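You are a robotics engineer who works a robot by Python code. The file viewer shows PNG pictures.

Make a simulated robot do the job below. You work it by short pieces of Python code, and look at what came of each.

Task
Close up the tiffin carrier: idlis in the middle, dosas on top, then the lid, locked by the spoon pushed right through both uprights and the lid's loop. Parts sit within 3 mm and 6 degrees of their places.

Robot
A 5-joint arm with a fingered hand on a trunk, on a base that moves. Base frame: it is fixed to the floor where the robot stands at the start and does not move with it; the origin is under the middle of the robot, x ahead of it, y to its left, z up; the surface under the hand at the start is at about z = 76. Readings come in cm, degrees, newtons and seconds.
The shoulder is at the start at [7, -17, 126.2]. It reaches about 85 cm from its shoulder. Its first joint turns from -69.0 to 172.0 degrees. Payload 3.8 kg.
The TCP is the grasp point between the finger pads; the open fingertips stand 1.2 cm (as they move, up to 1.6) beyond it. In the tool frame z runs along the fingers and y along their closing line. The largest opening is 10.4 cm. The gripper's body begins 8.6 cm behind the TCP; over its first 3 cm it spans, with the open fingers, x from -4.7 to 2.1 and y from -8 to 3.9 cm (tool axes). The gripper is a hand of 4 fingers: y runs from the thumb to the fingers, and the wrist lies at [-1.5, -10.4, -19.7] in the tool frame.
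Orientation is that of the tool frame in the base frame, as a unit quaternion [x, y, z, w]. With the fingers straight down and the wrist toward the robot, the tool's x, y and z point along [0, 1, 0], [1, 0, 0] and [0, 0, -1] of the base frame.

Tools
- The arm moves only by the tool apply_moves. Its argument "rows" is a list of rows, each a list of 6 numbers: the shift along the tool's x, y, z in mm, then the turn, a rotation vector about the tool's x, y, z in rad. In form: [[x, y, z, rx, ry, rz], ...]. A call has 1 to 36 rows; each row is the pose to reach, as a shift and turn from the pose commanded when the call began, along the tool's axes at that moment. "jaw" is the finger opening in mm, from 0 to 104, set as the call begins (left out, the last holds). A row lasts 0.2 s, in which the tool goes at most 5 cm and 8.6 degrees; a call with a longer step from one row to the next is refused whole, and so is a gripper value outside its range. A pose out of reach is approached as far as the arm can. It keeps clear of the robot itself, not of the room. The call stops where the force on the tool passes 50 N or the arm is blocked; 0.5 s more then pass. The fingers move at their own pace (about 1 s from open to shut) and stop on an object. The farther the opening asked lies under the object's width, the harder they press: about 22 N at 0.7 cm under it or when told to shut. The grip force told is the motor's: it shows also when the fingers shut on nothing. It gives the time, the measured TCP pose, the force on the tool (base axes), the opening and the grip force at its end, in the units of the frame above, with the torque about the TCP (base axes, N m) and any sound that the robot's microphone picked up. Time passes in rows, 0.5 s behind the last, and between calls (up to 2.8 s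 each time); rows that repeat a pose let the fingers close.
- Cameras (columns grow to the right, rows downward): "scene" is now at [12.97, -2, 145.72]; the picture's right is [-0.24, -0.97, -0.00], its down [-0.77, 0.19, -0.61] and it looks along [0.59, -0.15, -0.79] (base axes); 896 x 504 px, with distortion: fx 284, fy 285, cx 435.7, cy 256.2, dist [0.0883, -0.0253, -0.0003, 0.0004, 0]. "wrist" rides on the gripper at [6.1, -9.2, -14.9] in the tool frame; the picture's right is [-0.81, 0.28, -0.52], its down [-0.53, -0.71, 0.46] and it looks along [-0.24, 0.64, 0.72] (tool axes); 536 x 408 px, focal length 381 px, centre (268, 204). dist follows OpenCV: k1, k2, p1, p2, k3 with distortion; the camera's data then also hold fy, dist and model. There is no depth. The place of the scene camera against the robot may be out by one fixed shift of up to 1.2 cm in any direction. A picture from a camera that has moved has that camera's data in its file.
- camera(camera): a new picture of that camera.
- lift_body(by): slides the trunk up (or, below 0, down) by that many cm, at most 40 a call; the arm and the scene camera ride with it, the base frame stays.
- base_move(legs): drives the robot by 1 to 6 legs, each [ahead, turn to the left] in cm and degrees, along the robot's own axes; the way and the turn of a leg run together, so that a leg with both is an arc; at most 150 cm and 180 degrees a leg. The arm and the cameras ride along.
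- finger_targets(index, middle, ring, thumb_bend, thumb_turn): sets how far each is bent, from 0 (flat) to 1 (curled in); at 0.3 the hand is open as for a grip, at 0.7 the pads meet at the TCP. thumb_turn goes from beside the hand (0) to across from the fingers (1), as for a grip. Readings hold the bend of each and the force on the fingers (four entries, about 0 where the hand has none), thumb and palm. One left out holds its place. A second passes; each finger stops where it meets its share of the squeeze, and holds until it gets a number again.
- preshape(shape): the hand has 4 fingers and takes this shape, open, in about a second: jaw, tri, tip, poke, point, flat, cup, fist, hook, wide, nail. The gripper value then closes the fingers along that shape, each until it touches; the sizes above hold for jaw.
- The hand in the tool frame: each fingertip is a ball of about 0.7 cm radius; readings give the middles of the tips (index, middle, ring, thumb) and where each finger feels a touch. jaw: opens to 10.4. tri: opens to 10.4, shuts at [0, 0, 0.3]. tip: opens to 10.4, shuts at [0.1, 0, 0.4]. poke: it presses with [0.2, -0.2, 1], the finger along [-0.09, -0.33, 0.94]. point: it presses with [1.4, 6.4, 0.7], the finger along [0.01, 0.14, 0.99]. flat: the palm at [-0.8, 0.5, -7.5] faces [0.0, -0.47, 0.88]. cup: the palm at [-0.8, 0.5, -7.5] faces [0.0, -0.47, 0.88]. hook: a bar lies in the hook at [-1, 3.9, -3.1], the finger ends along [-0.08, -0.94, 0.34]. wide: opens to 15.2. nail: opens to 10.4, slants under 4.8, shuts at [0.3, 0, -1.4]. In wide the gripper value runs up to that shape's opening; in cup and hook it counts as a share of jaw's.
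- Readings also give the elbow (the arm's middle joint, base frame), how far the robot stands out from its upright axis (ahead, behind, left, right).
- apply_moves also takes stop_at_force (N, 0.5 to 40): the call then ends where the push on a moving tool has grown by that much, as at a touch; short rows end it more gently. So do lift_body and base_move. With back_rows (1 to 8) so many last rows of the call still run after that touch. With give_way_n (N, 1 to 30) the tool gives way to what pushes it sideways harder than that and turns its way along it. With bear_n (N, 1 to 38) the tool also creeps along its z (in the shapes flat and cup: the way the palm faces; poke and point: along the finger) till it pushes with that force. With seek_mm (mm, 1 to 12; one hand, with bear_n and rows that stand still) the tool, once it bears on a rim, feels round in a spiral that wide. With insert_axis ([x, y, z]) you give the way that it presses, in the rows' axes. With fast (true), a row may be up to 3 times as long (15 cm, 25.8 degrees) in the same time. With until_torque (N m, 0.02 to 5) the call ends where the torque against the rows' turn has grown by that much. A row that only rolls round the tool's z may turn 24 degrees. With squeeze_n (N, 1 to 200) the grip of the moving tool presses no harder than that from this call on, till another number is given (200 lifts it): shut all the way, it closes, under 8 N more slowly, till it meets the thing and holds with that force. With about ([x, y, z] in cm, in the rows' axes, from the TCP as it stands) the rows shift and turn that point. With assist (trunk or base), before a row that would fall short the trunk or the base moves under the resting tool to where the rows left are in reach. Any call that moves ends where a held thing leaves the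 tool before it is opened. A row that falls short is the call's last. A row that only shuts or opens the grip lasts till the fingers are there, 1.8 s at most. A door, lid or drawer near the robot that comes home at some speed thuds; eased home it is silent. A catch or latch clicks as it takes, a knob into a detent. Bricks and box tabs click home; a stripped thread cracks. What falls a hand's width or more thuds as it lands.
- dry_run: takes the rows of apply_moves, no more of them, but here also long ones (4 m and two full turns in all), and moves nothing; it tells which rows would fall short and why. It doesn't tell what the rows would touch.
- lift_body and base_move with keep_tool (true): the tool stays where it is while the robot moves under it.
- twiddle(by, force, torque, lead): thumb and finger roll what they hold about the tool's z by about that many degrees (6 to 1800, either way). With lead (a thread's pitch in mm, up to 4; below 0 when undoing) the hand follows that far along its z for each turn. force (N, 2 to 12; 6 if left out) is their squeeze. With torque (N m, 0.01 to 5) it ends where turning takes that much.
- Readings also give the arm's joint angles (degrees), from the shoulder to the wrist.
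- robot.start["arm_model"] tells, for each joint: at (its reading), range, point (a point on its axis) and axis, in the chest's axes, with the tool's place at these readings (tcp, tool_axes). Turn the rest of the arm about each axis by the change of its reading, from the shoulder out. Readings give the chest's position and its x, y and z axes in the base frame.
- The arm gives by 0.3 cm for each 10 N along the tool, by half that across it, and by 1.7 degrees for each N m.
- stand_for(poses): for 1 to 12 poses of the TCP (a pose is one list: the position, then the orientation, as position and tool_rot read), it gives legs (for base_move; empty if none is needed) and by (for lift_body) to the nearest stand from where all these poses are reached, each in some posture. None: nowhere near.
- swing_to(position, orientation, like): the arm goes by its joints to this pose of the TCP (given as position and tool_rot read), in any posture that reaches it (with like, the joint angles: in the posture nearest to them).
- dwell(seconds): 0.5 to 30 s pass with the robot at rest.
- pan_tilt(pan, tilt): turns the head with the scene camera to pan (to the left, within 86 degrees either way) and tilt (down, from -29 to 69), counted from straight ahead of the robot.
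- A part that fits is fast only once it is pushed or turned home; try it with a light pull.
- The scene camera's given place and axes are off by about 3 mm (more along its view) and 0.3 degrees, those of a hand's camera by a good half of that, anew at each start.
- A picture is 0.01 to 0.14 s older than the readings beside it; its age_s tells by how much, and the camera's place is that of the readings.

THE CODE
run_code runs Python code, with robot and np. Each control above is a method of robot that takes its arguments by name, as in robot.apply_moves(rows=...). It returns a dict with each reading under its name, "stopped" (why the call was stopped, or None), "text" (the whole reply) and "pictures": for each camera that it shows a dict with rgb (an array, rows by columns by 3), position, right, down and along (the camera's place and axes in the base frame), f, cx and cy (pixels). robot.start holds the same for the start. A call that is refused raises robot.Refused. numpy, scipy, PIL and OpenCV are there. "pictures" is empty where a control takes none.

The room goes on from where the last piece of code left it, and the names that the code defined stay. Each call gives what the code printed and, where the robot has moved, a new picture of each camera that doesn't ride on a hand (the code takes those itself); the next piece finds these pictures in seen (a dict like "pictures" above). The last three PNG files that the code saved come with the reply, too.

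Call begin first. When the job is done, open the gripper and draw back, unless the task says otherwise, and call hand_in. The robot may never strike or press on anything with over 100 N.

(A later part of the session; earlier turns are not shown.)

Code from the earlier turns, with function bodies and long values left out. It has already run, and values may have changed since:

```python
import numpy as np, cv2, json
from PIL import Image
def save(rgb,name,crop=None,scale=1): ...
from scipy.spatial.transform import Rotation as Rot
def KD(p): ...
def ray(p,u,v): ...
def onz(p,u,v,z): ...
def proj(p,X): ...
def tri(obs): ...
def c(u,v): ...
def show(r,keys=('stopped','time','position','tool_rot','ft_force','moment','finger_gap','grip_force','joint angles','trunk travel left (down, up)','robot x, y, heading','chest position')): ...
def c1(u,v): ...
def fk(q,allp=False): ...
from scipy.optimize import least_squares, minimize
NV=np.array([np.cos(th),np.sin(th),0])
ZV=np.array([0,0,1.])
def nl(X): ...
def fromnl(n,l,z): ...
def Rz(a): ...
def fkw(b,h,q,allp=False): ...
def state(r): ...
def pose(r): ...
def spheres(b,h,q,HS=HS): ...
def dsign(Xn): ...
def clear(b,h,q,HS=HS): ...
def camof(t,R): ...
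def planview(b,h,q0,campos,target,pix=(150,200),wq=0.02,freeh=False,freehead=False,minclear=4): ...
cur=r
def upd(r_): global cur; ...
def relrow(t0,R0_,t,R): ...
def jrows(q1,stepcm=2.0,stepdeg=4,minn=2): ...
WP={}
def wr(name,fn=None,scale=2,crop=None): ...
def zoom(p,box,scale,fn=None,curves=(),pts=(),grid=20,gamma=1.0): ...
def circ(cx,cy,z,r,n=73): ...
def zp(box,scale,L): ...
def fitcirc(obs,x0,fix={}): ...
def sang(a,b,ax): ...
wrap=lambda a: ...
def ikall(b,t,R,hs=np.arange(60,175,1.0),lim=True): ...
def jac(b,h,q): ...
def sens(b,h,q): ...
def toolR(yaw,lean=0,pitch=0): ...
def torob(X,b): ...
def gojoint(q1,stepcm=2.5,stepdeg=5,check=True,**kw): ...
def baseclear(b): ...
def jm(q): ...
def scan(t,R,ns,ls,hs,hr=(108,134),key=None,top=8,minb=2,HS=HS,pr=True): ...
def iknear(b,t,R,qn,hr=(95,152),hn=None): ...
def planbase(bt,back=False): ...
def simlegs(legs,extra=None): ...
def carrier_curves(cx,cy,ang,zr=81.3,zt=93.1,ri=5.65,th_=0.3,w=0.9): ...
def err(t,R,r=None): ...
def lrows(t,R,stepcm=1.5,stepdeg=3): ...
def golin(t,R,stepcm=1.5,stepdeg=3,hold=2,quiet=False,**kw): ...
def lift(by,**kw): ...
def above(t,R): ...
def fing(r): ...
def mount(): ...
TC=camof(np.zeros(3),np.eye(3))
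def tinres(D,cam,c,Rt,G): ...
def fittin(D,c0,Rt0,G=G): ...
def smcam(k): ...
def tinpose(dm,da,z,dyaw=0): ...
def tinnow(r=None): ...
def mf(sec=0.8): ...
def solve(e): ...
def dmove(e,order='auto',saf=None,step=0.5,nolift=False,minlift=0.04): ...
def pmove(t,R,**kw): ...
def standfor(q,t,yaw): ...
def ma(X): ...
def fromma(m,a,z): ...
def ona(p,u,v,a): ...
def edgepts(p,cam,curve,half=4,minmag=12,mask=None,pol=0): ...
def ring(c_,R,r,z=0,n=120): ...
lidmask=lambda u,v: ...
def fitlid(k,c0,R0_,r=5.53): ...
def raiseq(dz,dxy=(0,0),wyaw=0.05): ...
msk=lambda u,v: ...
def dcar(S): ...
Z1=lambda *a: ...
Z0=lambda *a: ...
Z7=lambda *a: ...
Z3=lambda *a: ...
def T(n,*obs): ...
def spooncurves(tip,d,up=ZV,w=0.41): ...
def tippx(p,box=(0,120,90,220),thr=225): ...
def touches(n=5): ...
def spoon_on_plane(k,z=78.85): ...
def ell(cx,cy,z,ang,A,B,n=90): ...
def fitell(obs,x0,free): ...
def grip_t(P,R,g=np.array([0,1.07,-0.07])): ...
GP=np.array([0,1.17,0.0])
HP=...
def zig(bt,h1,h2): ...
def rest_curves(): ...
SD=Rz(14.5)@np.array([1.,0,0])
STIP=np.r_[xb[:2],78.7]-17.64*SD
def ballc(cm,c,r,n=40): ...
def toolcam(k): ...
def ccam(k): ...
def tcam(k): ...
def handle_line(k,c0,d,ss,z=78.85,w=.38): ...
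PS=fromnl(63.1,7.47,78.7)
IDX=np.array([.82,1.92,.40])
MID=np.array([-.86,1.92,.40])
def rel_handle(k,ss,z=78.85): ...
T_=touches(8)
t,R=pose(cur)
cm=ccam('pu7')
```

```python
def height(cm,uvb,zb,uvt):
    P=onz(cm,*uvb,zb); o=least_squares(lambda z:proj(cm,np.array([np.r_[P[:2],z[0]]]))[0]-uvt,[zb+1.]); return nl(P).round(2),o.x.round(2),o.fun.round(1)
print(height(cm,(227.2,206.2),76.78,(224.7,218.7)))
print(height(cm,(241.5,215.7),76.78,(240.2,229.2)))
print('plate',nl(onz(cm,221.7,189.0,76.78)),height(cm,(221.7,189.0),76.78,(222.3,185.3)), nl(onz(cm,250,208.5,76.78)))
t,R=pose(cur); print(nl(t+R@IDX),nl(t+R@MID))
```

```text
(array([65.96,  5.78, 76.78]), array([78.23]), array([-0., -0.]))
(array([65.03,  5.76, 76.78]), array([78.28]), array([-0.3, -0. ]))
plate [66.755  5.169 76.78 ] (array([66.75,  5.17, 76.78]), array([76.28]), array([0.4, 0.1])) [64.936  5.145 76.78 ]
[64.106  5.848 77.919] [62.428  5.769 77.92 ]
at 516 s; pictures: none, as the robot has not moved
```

```python
b,h,q=state(cur)
for pitch in (56,52,48,44,40):
  for yaw in(-76,):
    R=toolR(yaw,0,pitch); t=grip_t(PS,R,GP); out=[]
    print(pitch,'here',[(round(h_,1),q_.round(0)) for h_,q_ in ikall(b,t,R,np.arange(70,148,1.),lim=False) if jm(q_)>-8])
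    for bn in range(-10,13,2):
      for bl in range(-40,13,3):
        for be in range(0,121,4):
            bb=np.r_[fromnl(bn,bl,0)[:2],be]; bc=baseclear(bb)
            if bc<2.3: continue
            for h_,q_ in ikall(bb,t,R,np.arange(80,148,2.)):
                cl=clear(bb,h_,q_,HP); out.append((min(cl['sign'],3)+min(jm(q_),8)/3,bn,bl,be,round(float(h_),1),q_.round(0),round(float(cl['sign']),1),round(float(dcar(spheres(bb,h_,q_,HP))),1),round(float(bc),1)))
    out.sort(key=lambda x:-x[0]); print(pitch,len(out))
    for x in out[:4]: print('  ',x[1:])
```

```text
56 here [(np.float64(116.2), array([-61., 138., 108.,   4., -91.]))]
56 400
   (8, -7, 56, 115.2, array([-60., 140., 107.,   5., -84.]), 3.2, 4.1, 3.2)
   (8, -4, 52, 114.4, array([-59., 141., 108.,   6., -87.]), 3.1, 4.1, 4.3)
   (6, -7, 56, 114.8, array([-60., 140., 103.,   9., -85.]), 2.9, 4.1, 5.2)
   (6, -16, 64, 113.8, array([-60., 141., 100.,  10., -75.]), 2.8, 4.1, 3.2)
52 here [(np.float64(118.3), array([-65., 143., 106.,   4., -87.]))]
52 218
   (8, -7, 56, 117.4, array([-64., 144., 105.,   5., -81.]), 3.2, 4.5, 3.2)
   (6, -7, 56, 117.1, array([-64., 144., 100.,   9., -82.]), 2.9, 4.5, 5.2)
   (8, -4, 52, 116.7, array([-63., 146., 106.,   6., -84.]), 3.1, 4.5, 4.3)
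   (6, -4, 52, 116.3, array([-63., 145., 101.,  10., -84.]), 2.8, 4.5, 6.3)
48 here [(np.float64(120.8), array([-69., 147., 103.,   3., -83.]))]
48 216
   (12, -13, 28, 141.6, array([ 43., -14.,  10., -49., 113.]), -0.1, 4.9, 7.0)
   (12, -25, 40, 136.4, array([ 49., -14.,  10., -54., 126.]), -0.3, 4.9, 3.1)
   (12, -16, 32, 140.9, array([ 41., -13.,  15., -52., 116.]), -0.5, 4.9, 5.9)
   (10, -7, 20, 140.4, array([ 44., -15.,  10., -52., 106.]), -0.6, 4.9, 11.3)
44 here []
44 231
   (10, -10, 32, 142.6, array([ 42.,  -9.,  13., -52., 114.]), -0.2, 5.3, 7.9)
   (12, -16, 40, 143.0, array([ 38.,  -8.,  20., -54., 121.]), -0.2, 5.3, 3.6)
   (12, -13, 36, 143.9, array([ 43.,  -8.,   7., -47., 118.]), 0.7, 5.3, 4.8)
   (12, 2, 20, 146.0, array([ 34.,  -8.,  20., -53., 101.]), -0.4, 5.3, 2.3)
40 here []
40 181
   (12, -13, 44, 145.7, array([ 37.,  -3.,  17., -52., 122.]), 0.5, 5.8, 2.5)
   (10, -19, 48, 141.1, array([ 42.,  -3.,  19., -59., 126.]), -0.2, 5.8, 3.4)
   (8, -16, 44, 140.1, array([ 43.,  -3.,  18., -60., 122.]), -0.5, 5.8, 6.5)
   (10, -10, 40, 144.0, array([ 35.,  -3.,  26., -59., 118.]), -0.6, 5.8, 5.6)
at 516 s; pictures: none, as the robot has not moved
```

```python
def fsolve(Pt,ref,xdir,q0=None):
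    # joints that put tool point ref at Pt with tool x along xdir (roll about x free), trunk fixed; relative to the model of the present state
    b,h,q=state(cur)
    def f(x):
        t,R=fkw(b,h,x); return np.r_[t+R@ref-Pt, 20*(R[:,0]-xdir)]
    o=least_squares(f,q if q0 is None else q0,xtol=1e-12,ftol=1e-12); return o.x,np.abs(o.fun).max()
def fq(d,ref,rot=(0,0,0)):
    b,h,q=state(cur); t,R=fkw(b,h,q)
    return fsolve(t+R@ref+np.array(d),ref,Rot.from_rotvec(np.radians(rot)).apply(R[:,0]))
def fmove(d,ref,rot=(0,0,0),saf=None,step=.3,hold=2,**kw):
    q1,e=fq(d,ref,rot); assert e<.01 and jm(q1)>1,(q1,e)
    rows,cl=jrows(q1,step,1.5,1)
    if saf: kw['stop_at_force']=saf
    r=upd(robot.apply_moves(rows=rows+[rows[-1]]*hold,**kw))
    if r['stopped']: print('STOP',r['stopped'])
    return r
def ypl(R):
    x=R[:,0]; return np.degrees(np.arctan2(x[1],x[0])).round(2),np.degrees(np.arcsin(x[2])).round(2),np.degrees(np.arcsin(-R[2,2])).round(2)   # heading of x, rise of x, dip of z
lift(0.6)
upd(robot.apply_moves(rows=[[0]*6]*3,jaw=17)); upd(robot.finger_targets(thumb_bend=0.6,ring=1.0)); fing(cur)
IDX=np.array([.84,1.55,.40]); MID=np.array([-.86,1.55,.40]); GP=np.array([0,.76,.22]); NAIL=np.array([0,2.73,.33])
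RP=toolR(-75.4,0,56); HD=Rz(104.6)@np.array([1.,0,0])
ballP=fromnl(63.15,7.45,78.3)-1.5*HD; t_=ballP-RP@np.array([0,1.55,.4])
q1,dh=solve(err(t_,RP)); print(q1,dh)
pmove(t_,RP,saf=2.5); show(cur); print(err(t_,RP), ypl(pose(cur)[1]))
```

```text
stopped: None | time: 517.2 | position: [60.69, 17.97, 80.55] | tool_rot: [0.853, 0.099, -0.059, -0.51] | ft_force: [0.4, 0.4, -0.1] | moment: [-0.02, 0.0, 0.02] | finger_gap: 3.21 | grip_force: 0.0 | joint angles: [-58.1, 128.4, 0.0, 109.4, 0.0, 5.2, -97.6] | trunk travel left (down, up): [-61.3, 32.7] | robot x, y, heading: [8.95, -0.42, 51.8] | chest position: [8.7, -0.3, 115.89]
{'finger_gap': 2.25, 'grip_force': 0.1, 'bend': [0.63, 0.63, 0.99, 0.61, 1.0], 'finger forces': [0.0, 0.1, 0.0, 0.1, 0.0, 0.0], 'fingertips': [[0.78, 1.61, 0.41], [-0.91, 1.49, 0.35], [-2.52, -0.87, -6.23], [-0.1, -2.09, 0.37]]}
[-62.578 135.204 106.791   4.697 -93.818] 1.51653583645529
stopped: None | time: 522.8 | position: [61.07, 18.2, 79.7] | tool_rot: [0.876, 0.112, -0.058, -0.466] | ft_force: [-1.1, 0.0, -0.9] | moment: [0.01, -0.01, 0.01] | finger_gap: 2.25 | grip_force: 0.1 | joint angles: [-62.7, 135.3, 0.0, 106.6, 0.0, 4.7, -93.8] | trunk travel left (down, up): [-62.8, 31.2] | robot x, y, heading: [8.95, -0.42, 51.8] | chest position: [8.68, -0.24, 117.55]
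[-0.158 -0.088  0.109 -0.042  0.153  0.112] (np.float64(14.49), np.float64(0.16), np.float64(34.0))
at 523 s; pictures: scene
```

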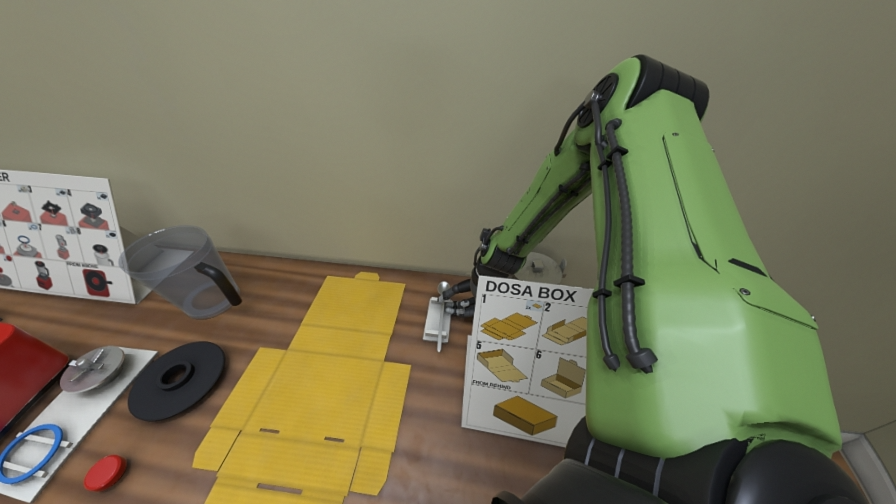

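```python
wr('pu8'); rel_handle('pu8',np.linspace(-.8,3.2,16))
for i in range(8):
    r=upd(robot.lift_body(by=-0.1,stop_at_force=1.5)); f=mf(.6); t,R=pose(cur)
    print(r['stopped'],t,cur['chest position'][2],'ball z',(t+R@MID)[2].round(2),f,cur['finger forces'],cur.get('touch'))
    if r['stopped'] or cur.get('touch'): break
T_=touches(5); t,R=pose(cur); print(T_,[nl(t+R@x) for x in T_[:2]],cur['finger forces'],cur['fingertips'])
wr('pu9'); rel_handle('pu9',np.linspace(-.8,3.2,16)); cm=ccam('pu9')
zoom(cm,(130,130,400,340),4,'z.png',curves=spooncurves(STIP+.18*SD,SD)+[ballc(cm,t+R@IDX,.7)],gamma=1.2)
```

```text
pu8 pt [63.1   7.47 78.85] dir 14.99 w [-0.006  0.8  ]
 idx/mid/G side,z [[-1.46, 78.19], [-1.45, 78.19], [-1.16, 78.95]] dcam [-0.07  0.01 -0.02]
None [61.25 18.08 79.63] 117.55 ball z 78.12 [-0.45 -0.07 -0.34] [0.2, 0.0, 0.0, 0.0, 0.0, 0.0] None
None [61.03 18.13 79.44] 117.42 ball z 77.93 [ 0.12 -0.07  0.27] [0.2, 0.0, 0.0, 0.0, 0.0, 0.0] None
None [61.07 18.27 79.34] 117.42 ball z 77.83 [-0.16 -0.24  0.39] [0.2, 0.0, 0.1, 0.0, 0.0, 0.1] None
None [61.11 18.24 79.25] 117.42 ball z 77.74 [-0.26 -0.08  0.47] [0.2, 0.6, 0.0, 0.1, 0.0, 0.0] [None, [-0.76, 2.72, 0.44], None, None]
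[[   nan    nan    nan]
 [-0.762  2.794  0.39 ]
 [   nan    nan    nan]
 [   nan    nan    nan]] [array([nan, nan, nan]), array([62.765,  5.275, 76.721])] [0.0, 0.5, 0.0, 0.1, 0.0, 0.0] [[0.78, 1.61, 0.41], [-0.91, 1.49, 0.35], [-2.52, -0.97, -6.28], [-0.1, -2.09, 0.37]]
pu9 pt [63.09  7.57 78.85] dir 13.92 w [-0.024  0.81 ]
 idx/mid/G side,z [[-1.53, 77.75], [-1.55, 77.74], [-1.24, 78.5]] dcam [-0.01  0.02  0.02]
at 530 s; pictures: scene, z.png
```

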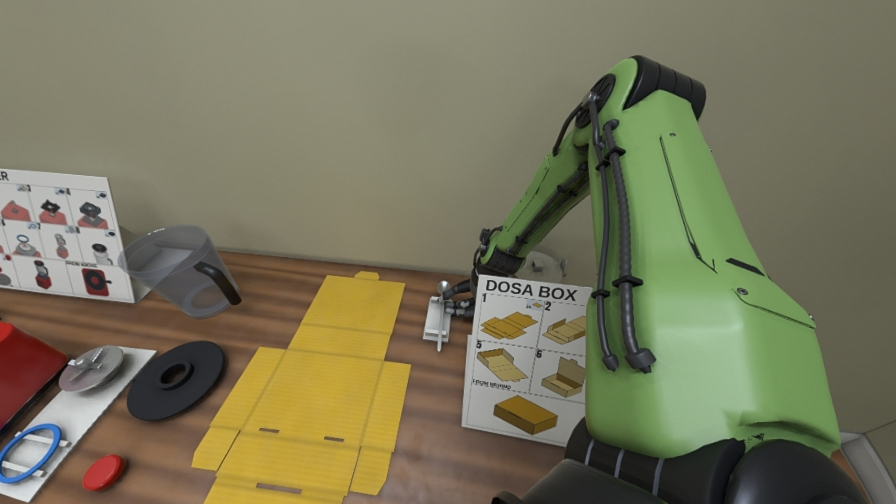

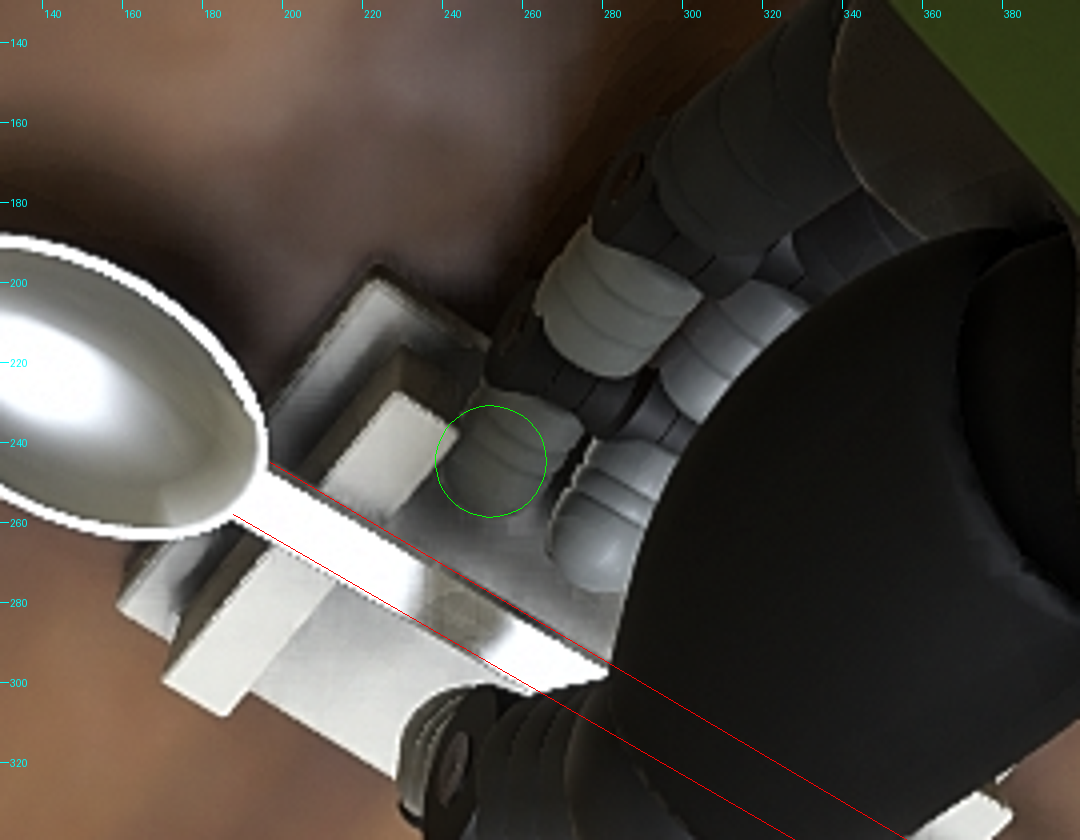

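```python
def hmeas(k,zb=78.3,zh=78.6):
    cm=ccam(k); p=WP[k]
    # left end of block B
    c=fromnl(65.45,10.65,zb); 
    for half in(5,2.5):
        E_=edgepts(p,cm,np.array([c+s_*NV for s_ in np.linspace(-.3,.3,9)]),half,minmag=8); X=nl(np.array([onz(cm,u,v,zb) for u,v in E_])); c=fromnl(65.45,X[:,1].mean(),zb)
    lb=X[:,1].mean()
    out=[]
    for sg in(1,-1):
        c=fromnl(65.5,HL+sg*.38,zh)
        for half in(5,2.5):
            E_=edgepts(p,cm,np.array([c+s_*SD for s_ in np.linspace(-1.3,.9,14)]),half,minmag=8); X=np.array([onz(cm,u,v,zh) for u,v in E_]); c=c+np.median((X-c)@np.cross(ZV,SD))*np.cross(ZV,SD)
        out.append(nl(c)[1])
    t,R=pose(p['state']); t=t+cm['position']-(t+R@TC['position']); bl=nl(t+R@np.array([0,1.55,.4]))
    near=out[1]-(65.5-bl[0])*np.tan(np.radians(14.6-10.7))
    print(k,'far-block %.3f near-block %.3f'%(out[0]-lb,out[1]-lb),'ball past near edge %.2f'%(bl[1]-near),'ball',bl.round(2),'F',cur['finger forces'][:2],'dip',ypl(R)[2])
HL=7.78
hmeas('pu9')
fmove(-0.25*SD+[0,0,0.05],NAIL,saf=2.5); wr('ad0'); hmeas('ad0')
for i in range(1,5):
    fmove((0.3 if i<3 else 0.15)*HD,NAIL,saf=2.5); wr(f'ad{i}'); hmeas(f'ad{i}')
print(state(cur)[2])
cm=ccam('ad4');t,R=pose(cur); zoom(cm,(150,170,330,330),6,'z.png',gamma=1.2)
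```

```text
pu9 far-block -2.654 near-block -3.421 ball past near edge -1.26 ball [63.46  6.05 77.76] F [0.0, 0.5] dip 34.36
ad0 far-block -2.666 near-block -3.443 ball past near edge -1.35 ball [63.15  5.93 77.81] F [0.0, 0.4] dip 33.83
Traceback (most recent call last):
  File "code113", line 21, in <module>
    fmove((0.3 if i<3 else 0.15)*HD,NAIL,saf=2.5); wr(f'ad{i}'); hmeas(f'ad{i}')
                                                                 ~~~~~^^^^^^^^^^
  File "code113", line 6, in hmeas
    E_=edgepts(p,cm,np.array([c+s_*NV for s_ in np.linspace(-.3,.3,9)]),half,minmag=8); X=nl(np.array([onz(cm,u,v,zb) for u,v in E_])); c=fromnl(65.45,X[:,1].mean(),zb)
                                                                                          ~~^^^^^^^^^^^^^^^^^^^^^^^^^^^^^^^^^^^^^^^^^^
  File "code6", line 8, in nl
    def nl(X): X=np.array(X,float); return np.stack([X@NV,X@LV,X[...,2]],-1)
                                                     ~^~~
ValueError: matmul: Input operand 1 has a mismatch in its core dimension 0, with gufunc signature (n?,k),(k,m?)->(n?,m?) (size 3 is different from 0)
at 532 s; pictures: scene
```

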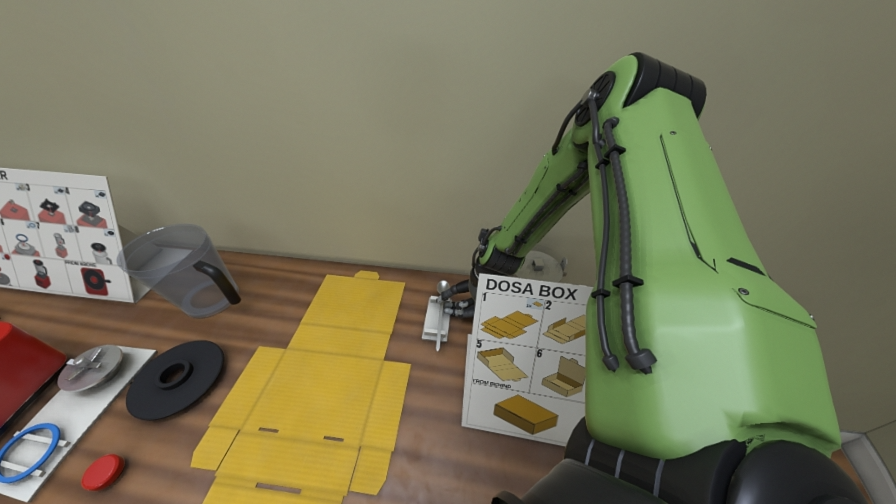

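```python
show(cur); fing(cur)
cm=ccam('ad1');t,R=pose(cur); print(nl(t+R@MID),ypl(R))
zoom(cm,(150,170,330,330),6,'z.png',gamma=1.2,curves=[np.array([fromnl(65,10.65,78.3),fromnl(66,10.65,78.3)])])
```

```text
stopped: None | time: 532.0 | position: [60.81, 18.49, 79.32] | tool_rot: [0.877, 0.112, -0.058, -0.464] | ft_force: [-0.1, -0.5, 1.2] | moment: [0.0, 0.01, 0.01] | finger_gap: 2.24 | grip_force: 0.3 | joint angles: [-62.5, 135.9, 0.0, 107.3, 0.0, 4.2, -93.2] | trunk travel left (down, up): [-62.4, 31.6] | robot x, y, heading: [8.95, -0.42, 51.8] | chest position: [8.74, -0.32, 117.04]
{'finger_gap': 2.24, 'grip_force': 0.3, 'bend': [0.63, 0.64, 1.0, 0.61, 1.0], 'finger forces': [0.0, 1.1, 0.0, 0.1, 0.0, 0.1], 'fingertips': [[0.78, 1.61, 0.41], [-0.91, 1.49, 0.35], [-2.52, -0.97, -6.28], [-0.1, -2.09, 0.37]], 'touch': [None, [-0.75, 2.9, 0.3], None, None]}
[62.367  6.281 77.812] (np.float64(14.49), np.float64(0.13), np.float64(34.25))
at 532 s; pictures: z.png
```

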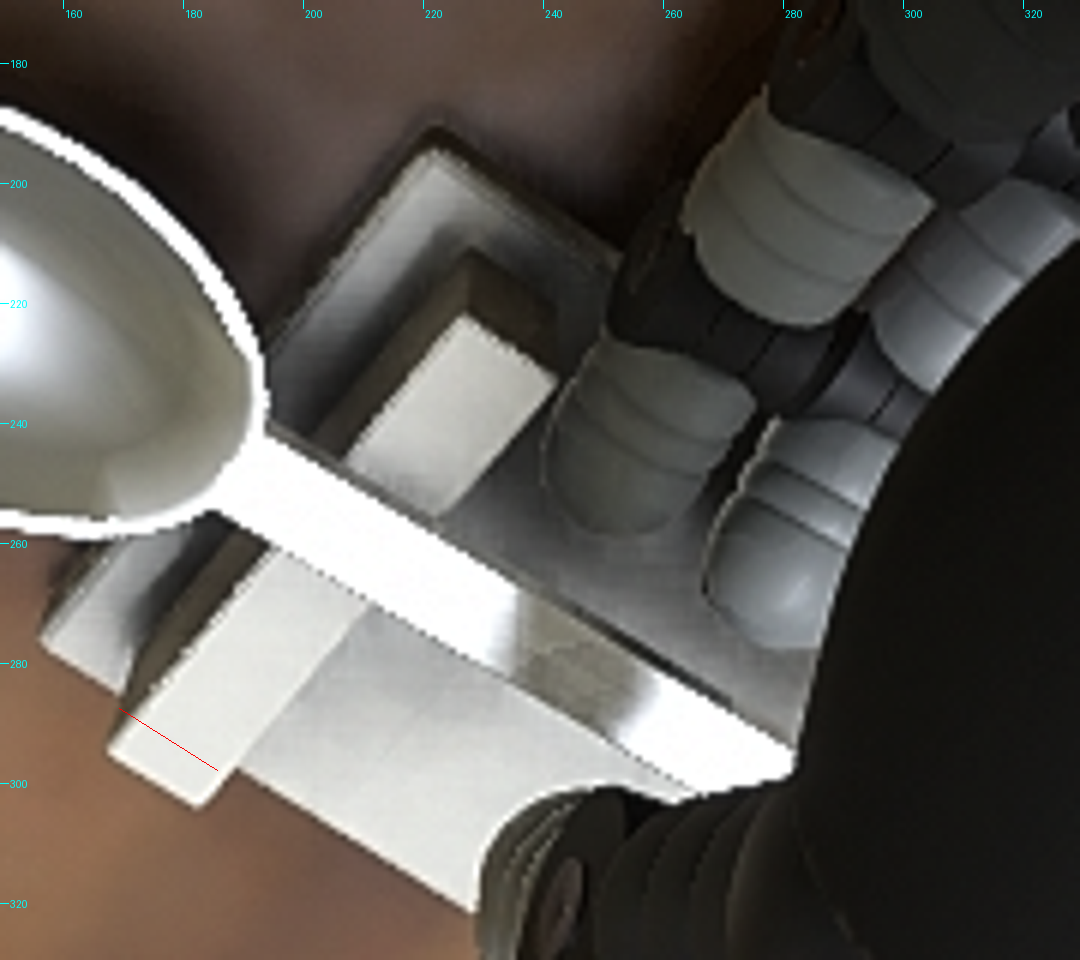

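```python
ims=[]
for k in('pu7','pu9','ad0','ad1'):
    cm=ccam(k)
    C=[np.array([fromnl(n_,l_,78.3) for n_,l_ in((65.0,5.75),(65.95,5.75),(65.95,10.85),(65.0,10.85),(65.0,5.75))]),np.array([fromnl(n_,l_,76.78) for n_,l_ in((62,5.15),(66.75,5.15),(66.75,11.4),(62,11.4))])]
    ims.append(zoom(cm,(145,175,285,325),4,None,curves=C,gamma=1.0))
W=Image.new('RGB',(1120,1200))
for i,im in enumerate(ims): W.paste(im,((i%2)*560,(i//2)*600))
W.save('z.png')
```

```text
at 532 s; pictures: z.png
```

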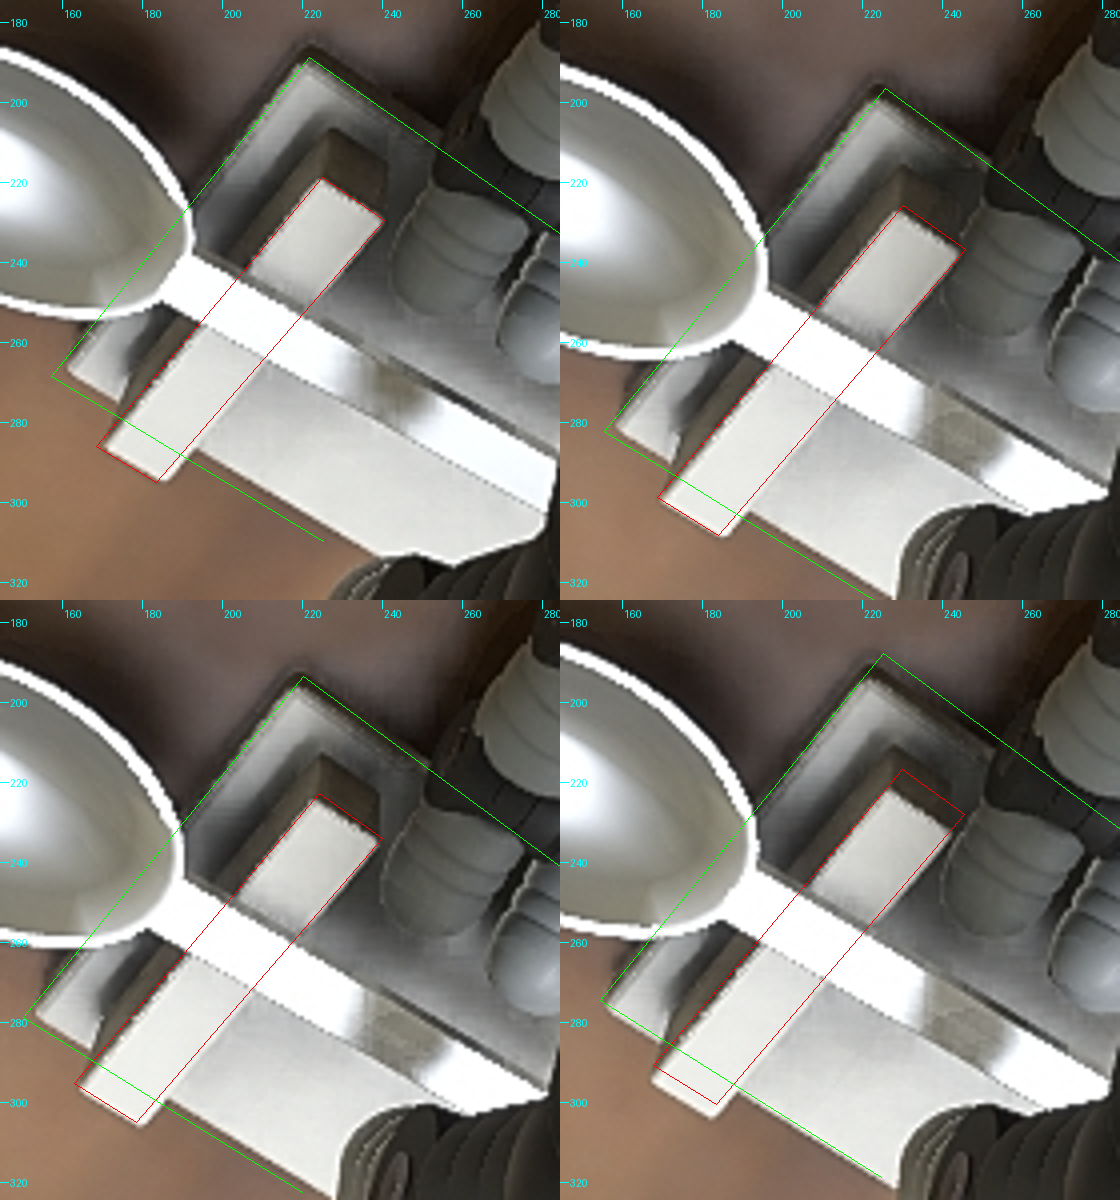

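```python
save(WP['ad1']['rgb'],'w.png',None,2)
def edge_l(k,P0_,P1_,z,n=15,halves=(7,2.5)):
    cm=ccam(k); P0_=np.r_[P0_[:2],z];P1_=np.r_[P1_[:2],z]; d=(P1_-P0_)/np.linalg.norm(P1_-P0_); sv=np.cross(ZV,d); off=0
    for half in halves:
        E_=edgepts(WP[k],cm,np.array([P0_+(P1_-P0_)*f+off*sv for f in np.linspace(0,1,n)]),half,minmag=8)
        if len(E_)==0: return np.nan
        off=np.median((np.array([onz(cm,u,v,z) for u,v in E_])-P0_)@sv)
    return off
cm=ccam('ad1'); a_=np.asarray(WP['ad1']['rgb']).astype(int); ys,xs=np.nonzero((a_[...,0]>190)&(a_[...,2]<110)&(a_[...,1]>150)); print(xs.min(),xs.max(),ys.min(),ys.max())
for k in('pu7','pu8','pu9','ad0','ad1'):
    a_=np.asarray(WP[k]['rgb']).astype(int); m_=(a_[...,0]>170)&(a_[...,2]<110)&(a_[...,1]>140); cm=ccam(k)
    cs=[(u,np.argmax(m_[:,u])-.5) for u in range(0,200) if m_[:,u].any() and m_[:,u].sum()>5]
    X=nl(np.array([onz(cm,u,v,76.5) for u,v in cs])); sel=X[:,1]<X[:,1].min()+.35
    print(k,'card l',X[sel,1].mean().round(2),X[sel,0].mean().round(1),'block end',round(10.85+edge_l(k,fromnl(65.2,10.85,0),fromnl(65.75,10.85,0),78.3),2))
```

```text
0 171 328 407
pu7 card l 18.74 65.2 block end 10.81
pu8 card l 18.81 66.2 block end 10.81
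pu9 card l 18.86 66.6 block end 10.87
ad0 card l 18.86 66.3 block end 10.89
ad1 card l 18.88 66.3 block end 11.07
at 532 s; pictures: w.png
```

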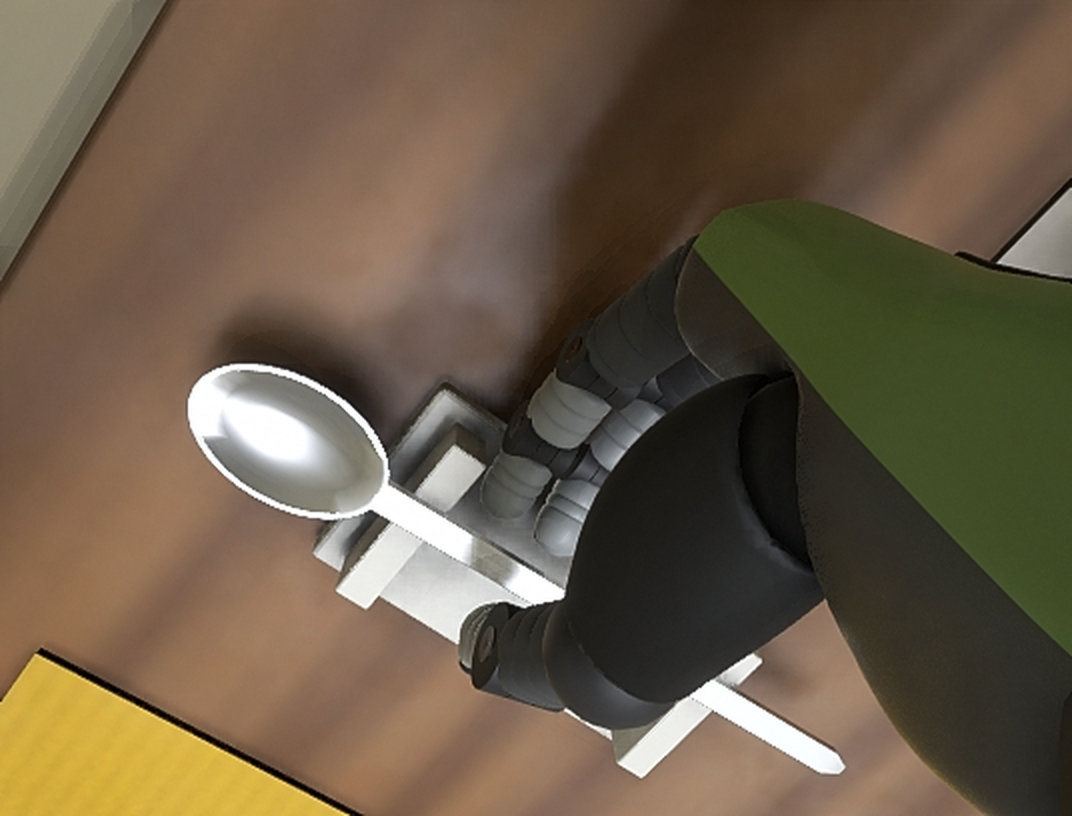

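```python
LB=11.05
def hmeas(k,zb=78.3,zh=78.6):
    global LB
    cm=ccam(k); p=WP[k]
    lb=LB+edge_l(k,fromnl(65.2,LB,0),fromnl(65.75,LB,0),zb); LB=lb
    out=[]
    for sg in(1,-1):
        c=fromnl(65.5,lb+HLB+sg*.38,zh); out.append(nl(c)[1]+edge_l(k,c-1.3*SD,c+.9*SD,zh,halves=(5,2.5)))
    t,R=pose(p['state']); t=t+cm['position']-(t+R@TC['position']); bl=nl(t+R@np.array([0,1.55,.4]))
    near=out[1]-(65.5-bl[0])*np.tan(np.radians(14.6-10.7))
    print(k,'block %.2f far-block %.3f near-block %.3f'%(lb,out[0]-lb,out[1]-lb),'ball past near edge %.2f'%(bl[1]-near),'ball',bl.round(2),'F',cur['finger forces'][:2],cur.get('touch'),'dip',ypl(R)[2])
HLB=-3.05
hmeas('ad1')
upd(robot.lift_body(by=0.14)); wr('ad2'); hmeas('ad2')
for i in range(3,7):
    fmove(0.17*HD,NAIL,saf=2); wr(f'ad{i}'); hmeas(f'ad{i}')
    if max(cur['finger forces'][:2])>0.3: break
print(state(cur)[2])
cm=ccam(f'ad{i}');t,R=pose(cur); zoom(cm,(150,170,330,330),6,'z.png',gamma=1.2)
```

```text
ad1 block 11.07 far-block -2.639 near-block -3.415 ball past near edge -1.12 ball [63.14  6.37 77.75] F [0.0, 1.1] [None, [-0.75, 2.9, 0.3], None, None] dip 34.25
ad2 block 11.02 far-block -2.636 near-block -3.413 ball past near edge -1.10 ball [63.08  6.34 77.84] F [0.1, 0.1] None dip 34.09
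ad3 block 11.04 far-block -2.638 near-block -3.425 ball past near edge -1.02 ball [63.12  6.43 77.88] F [0.0, 0.4] [None, [-0.84, 3.01, 0.21], None, None] dip 34.61
[-62.6 136.6 107.2   4.1 -92.6]
at 534 s; pictures: scene, z.png
```

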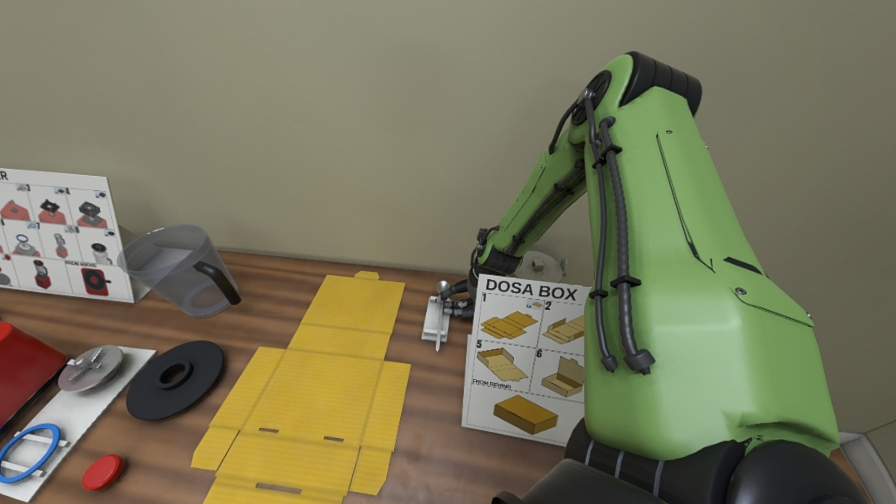

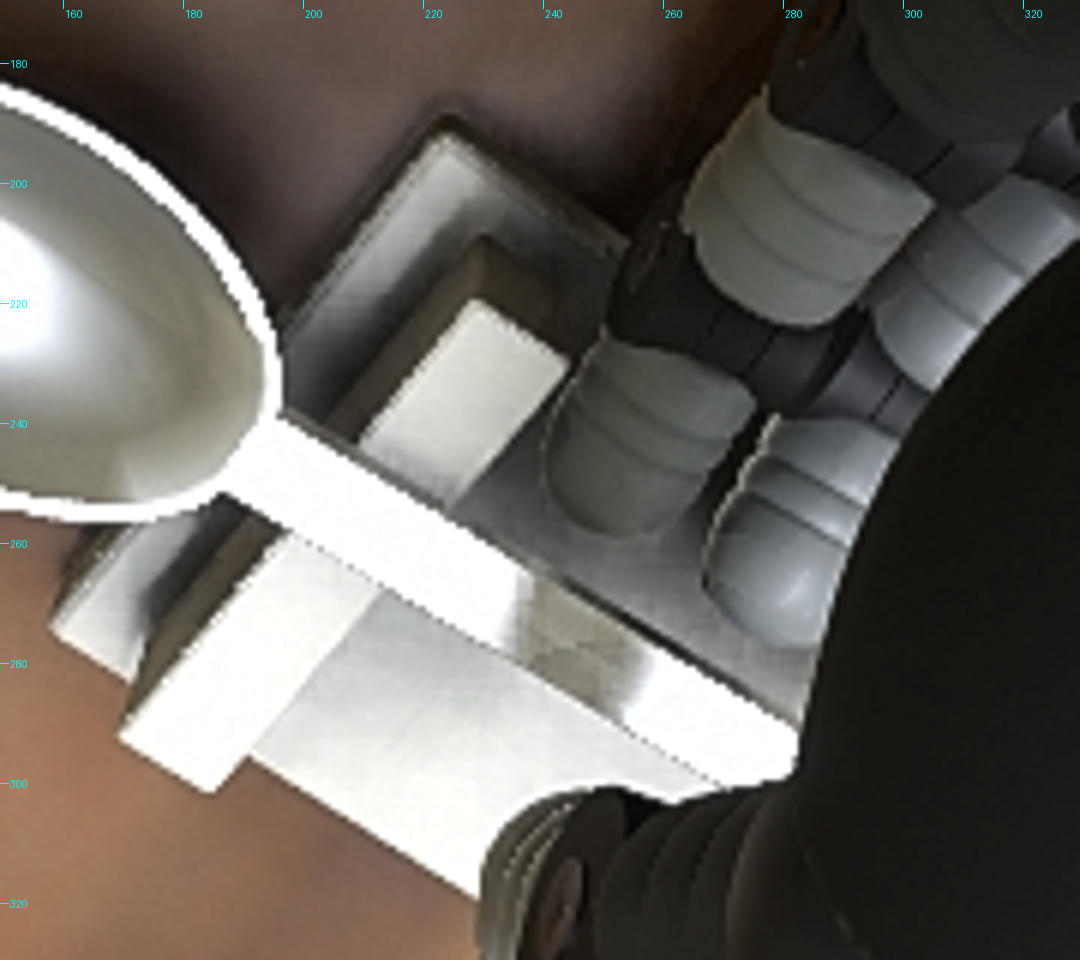

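```python
fmove(-0.45*HD+[0,0,0.1],NAIL)
lift(5.5)
r=upd(robot.preshape(shape='tip')); fing(r)
A=[]
for i in range(4):
    upd(robot.apply_moves(rows=[[0]*6]*2,jaw=32))
    r=upd(robot.apply_moves(rows=[[0]*6]*3,jaw=17)); A.append(r['fingertips'])
A=np.array(A); print(A.mean(0).round(2)); print(A.std(0).round(2))
upd(robot.finger_targets(thumb_bend=0.58)); fing(upd(robot.dwell(seconds=.5)))
wr('tp0','w.png')
```

```text
stopped: None | time: 535.6 | position: [60.84, 18.17, 85.06] | tool_rot: [0.874, 0.111, -0.06, -0.469] | ft_force: [0.1, 0.7, -0.5] | moment: [0.03, -0.06, 0.03] | finger_gap: 2.24 | grip_force: 0.0 | joint angles: [-62.2, 134.6, 0.0, 107.3, 0.0, 4.5, -94.3] | trunk travel left (down, up): [-68.1, 25.9] | robot x, y, heading: [8.95, -0.42, 51.8] | chest position: [8.79, -0.28, 122.73]
{'finger_gap': 9.21, 'grip_force': 0.1, 'bend': [0.31, 0.91, 0.95, 0.34, 0.98], 'finger forces': [0.1, 0.1, 0.0, 0.0, 0.1, 0.1], 'fingertips': [[0.25, 5.72, 0.3], [-0.92, -0.22, -4.37], [-2.47, -0.67, -5.53], [-0.03, -5.69, 0.23]]}
[[ 0.06  1.48  0.4 ]
 [-0.91 -0.42 -4.76]
 [-2.52 -0.69 -5.56]
 [ 0.01 -1.6   0.31]]
[[0.06 0.07 0.02]
 [0.06 0.04 0.08]
 [0.01 0.02 0.03]
 [0.03 0.09 0.03]]
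{'finger_gap': 2.52, 'grip_force': 0.1, 'bend': [0.63, 0.93, 0.95, 0.58, 1.0], 'finger forces': [0.0, 0.0, 0.0, 0.0, 0.0, 0.1], 'fingertips': [[-0.03, 1.48, 0.37], [-0.75, -0.35, -4.76], [-2.54, -0.72, -5.62], [-0.06, -2.47, 0.31]]}
at 549 s; pictures: scene, w.png
```

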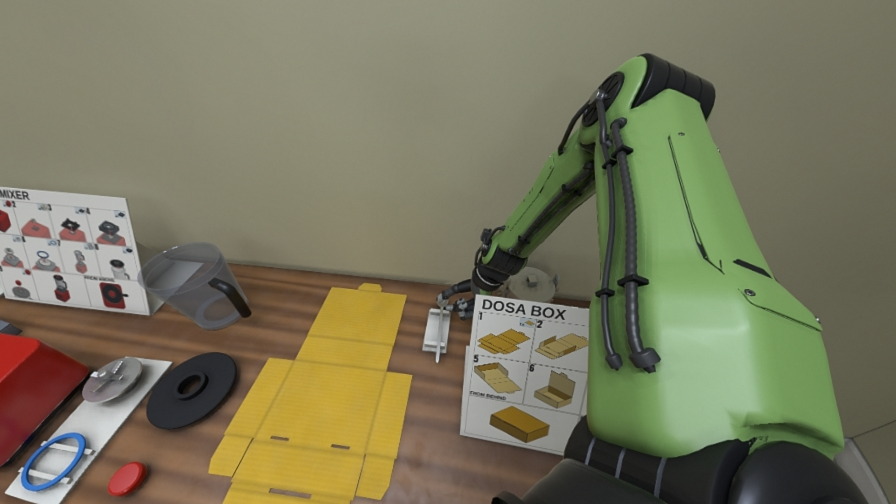

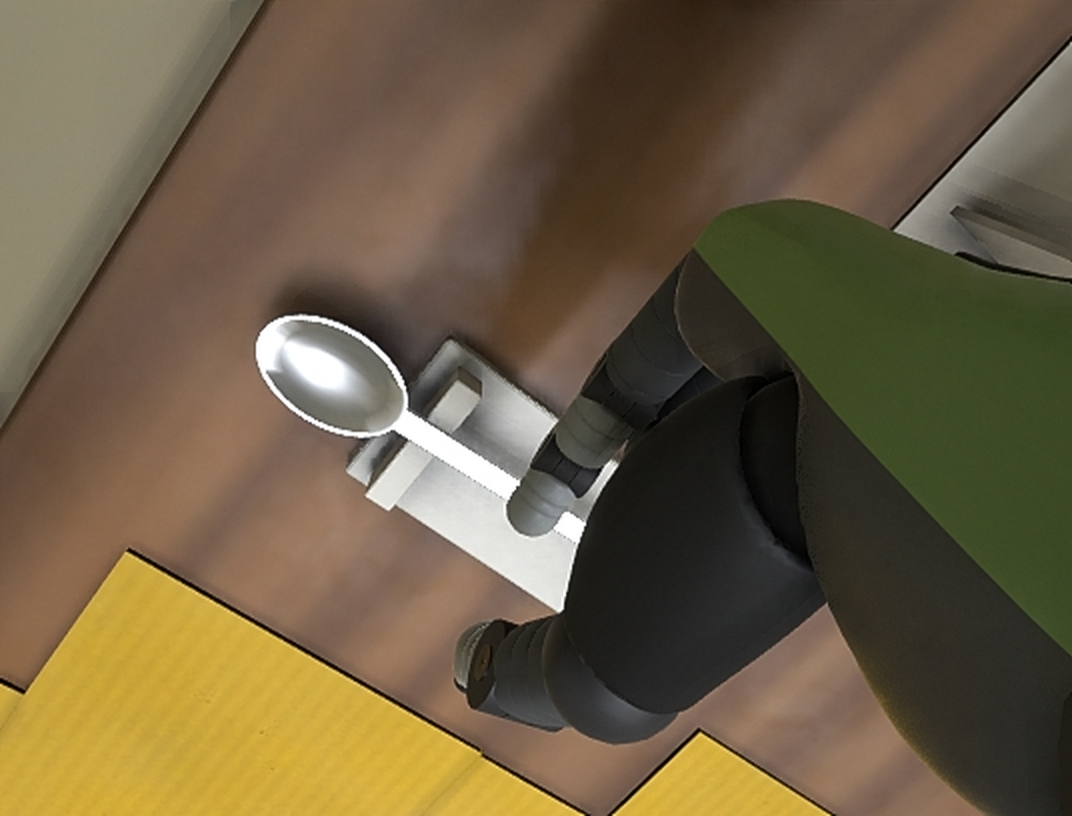

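```python
IDX=np.array([0.06,1.48,.40])
t,R=pose(cur); tgt=fromnl(63.1,6.45,(t+R@IDX)[2]); print(nl(t+R@IDX))
fmove(tgt-(t+R@IDX),IDX)
t,R=pose(cur); lift(78.05-(t+R@IDX)[2],stop_at_force=1.5)
wr('tp1'); hmeas('tp1')
for i in range(9):
    r=upd(robot.lift_body(by=-0.08,stop_at_force=1.5)); f=mf(.6); t,R=pose(cur)
    print(r['stopped'],t,'ball',nl(t+R@IDX).round(2),f,cur['finger forces'],cur.get('touch'))
    if r['stopped'] or cur.get('touch'): break
T_=touches(5); t,R=pose(cur); print(T_,[nl(t+R@x) for x in T_[:2]],cur['finger forces'],cur['fingertips'])
wr('tp2'); hmeas('tp2'); cm=ccam('tp2')
zoom(cm,(150,170,330,330),6,'z.png',gamma=1.2)
```

```text
[63.244  6.119 83.646]
stopped: None | time: 553.6 | position: [60.73, 18.42, 79.42] | tool_rot: [0.877, 0.112, -0.059, -0.464] | ft_force: [0.0, -0.4, 1.0] | moment: [0.0, -0.01, -0.04] | finger_gap: 2.52 | grip_force: 0.0 | joint angles: [-62.5, 135.9, 0.0, 107.5, 0.0, 4.1, -93.1] | trunk travel left (down, up): [-62.5, 31.5] | robot x, y, heading: [8.95, -0.42, 51.8] | chest position: [8.7, -0.3, 117.14]
tp1 block 11.03 far-block -2.645 near-block -3.422 ball past near edge -1.16 ball [63.06  6.29 77.9 ] F [0.0, 0.2] None dip 34.24
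None [60.71 18.43 79.45] ball [63.17  6.34 78.  ] [ 0.1  -0.09  0.13] [0.0, 0.1, 0.0, 0.1, 0.0, 0.0] None
None [60.63 18.45 79.35] ball [63.1   6.37 77.9 ] [-0.13  0.2   0.22] [0.0, 0.0, 0.0, 0.1, 0.1, 0.0] None
None [60.64 18.29 79.35] ball [63.08  6.21 77.9 ] [-0.1   0.03 -0.07] [0.1, 0.0, 0.0, 0.0, 0.0, 0.1] None
None [60.6  18.45 79.27] ball [63.07  6.38 77.82] [-0.14 -0.32 -0.64] [0.0, 0.0, 0.0, 0.0, 0.1, 0.1] None
None [60.75 18.42 79.09] ball [63.21  6.32 77.64] [ 0.08 -0.12  0.03] [0.1, 0.1, 0.1, 0.0, 0.0, 0.0] None
None [60.75 18.43 79.09] ball [63.21  6.33 77.64] [ 0.14 -0.23  0.09] [0.0, 0.0, 0.1, 0.0, 0.0, 0.0] None
None [60.73 18.37 79.03] ball [63.18  6.27 77.58] [ 0.29 -0.33 -0.12] [0.0, 0.0, 0.0, 0.1, 0.0, 0.0] None
the force on the tool changed by as much as was asked; the commanded pose is now the measured one [60.69 18.38 78.95] ball [63.14  6.3  77.5 ] [0.15 0.14 0.92] [1.0, 0.0, 0.0, 0.1, 0.0, 0.1] [[0.24, 2.11, 0.57], None, None, None]
[[0.32  2.226 0.62 ]
 [  nan   nan   nan]
 [  nan   nan   nan]
 [  nan   nan   nan]] [array([63.418,  6.082, 76.759]), array([nan, nan, nan])] [0.9, 0.0, 0.0, 0.0, 0.1, 0.0] [[-0.01, 1.38, 0.41], [-0.75, -0.35, -4.76], [-2.54, -0.72, -5.62], [-0.06, -2.47, 0.31]]
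tp2 block 10.98 far-block -2.645 near-block -3.426 ball past near edge -1.10 ball [62.99  6.28 77.43] F [0.9, 0.0] [[0.28, 2.28, 0.62], None, None, None] dip 34.09
at 565 s; pictures: scene, z.png
```

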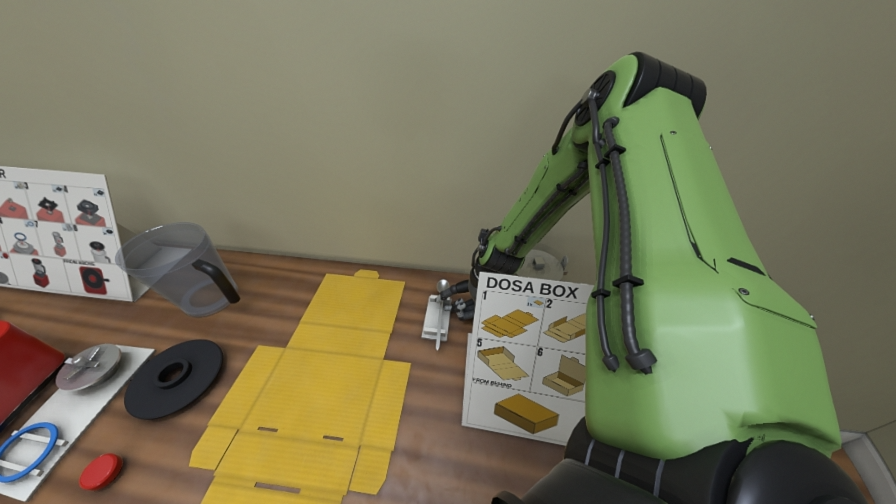

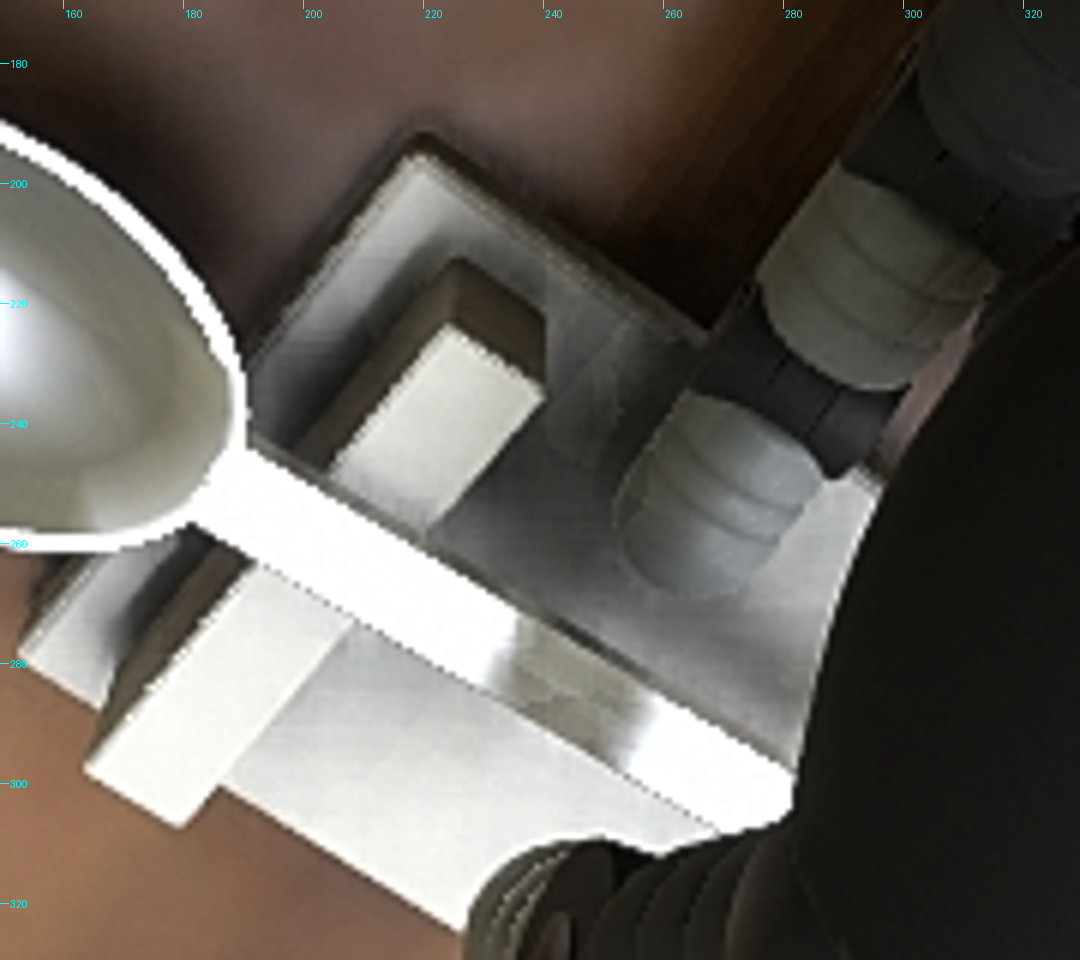

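```python
upd(robot.lift_body(by=0.12)); print(mf(.6),cur['finger forces'])
fmove(0.85*SD,IDX,saf=2); wr('tq0'); hmeas('tq0')
for i,d_ in enumerate((0.3,0.25,0.15,0.12,0.12,0.12,0.1),1):
    fmove(d_*HD,IDX,saf=2); wr(f'tq{i}'); hmeas(f'tq{i}')
    if max(cur['finger forces'][:2])>0.3: break
print(state(cur)[2])
cm=ccam(f'tq{i}');t,R=pose(cur); zoom(cm,(150,170,330,330),6,'z.png',gamma=1.2)
```

```text
[-0.2  -0.2  -0.25] [0.1, 0.0, 0.1, 0.0, 0.1, 0.0]
tq0 block 11.11 far-block -2.648 near-block -3.435 ball past near edge -1.18 ball [63.79  6.38 77.65] F [0.0, 0.0] None dip 34.61
tq1 block 11.16 far-block -2.650 near-block -3.436 ball past near edge -0.90 ball [63.79  6.71 77.61] F [0.0, 0.0] None dip 35.13
tq2 block 10.98 far-block -2.635 near-block -3.416 ball past near edge -0.64 ball [63.76  6.81 77.46] F [0.2, 0.1] None dip 35.81
tq3 block 11.10 far-block -2.643 near-block -3.430 ball past near edge -0.54 ball [63.77  7.02 77.51] F [0.1, 0.0] None dip 35.91
tq4 block 10.99 far-block -2.648 near-block -3.433 ball past near edge -0.39 ball [63.8   7.06 77.51] F [0.1, 0.0] None dip 35.97
tq5 block 11.12 far-block -2.658 near-block -3.448 ball past near edge -0.31 ball [63.84  7.25 77.53] F [0.0, 0.0] None dip 36.22
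tq6 block 11.10 far-block -2.650 near-block -3.443 ball past near edge -0.10 ball [63.78  7.43 77.54] F [0.0, 0.1] None dip 36.48
tq7 block 11.03 far-block -2.640 near-block -3.425 ball past near edge 0.01 ball [63.81  7.5  77.47] F [0.1, 0.1] None dip 36.49
[-63.5 140.6 105.5   5.1 -89. ]
at 574 s; pictures: scene, z.png
```

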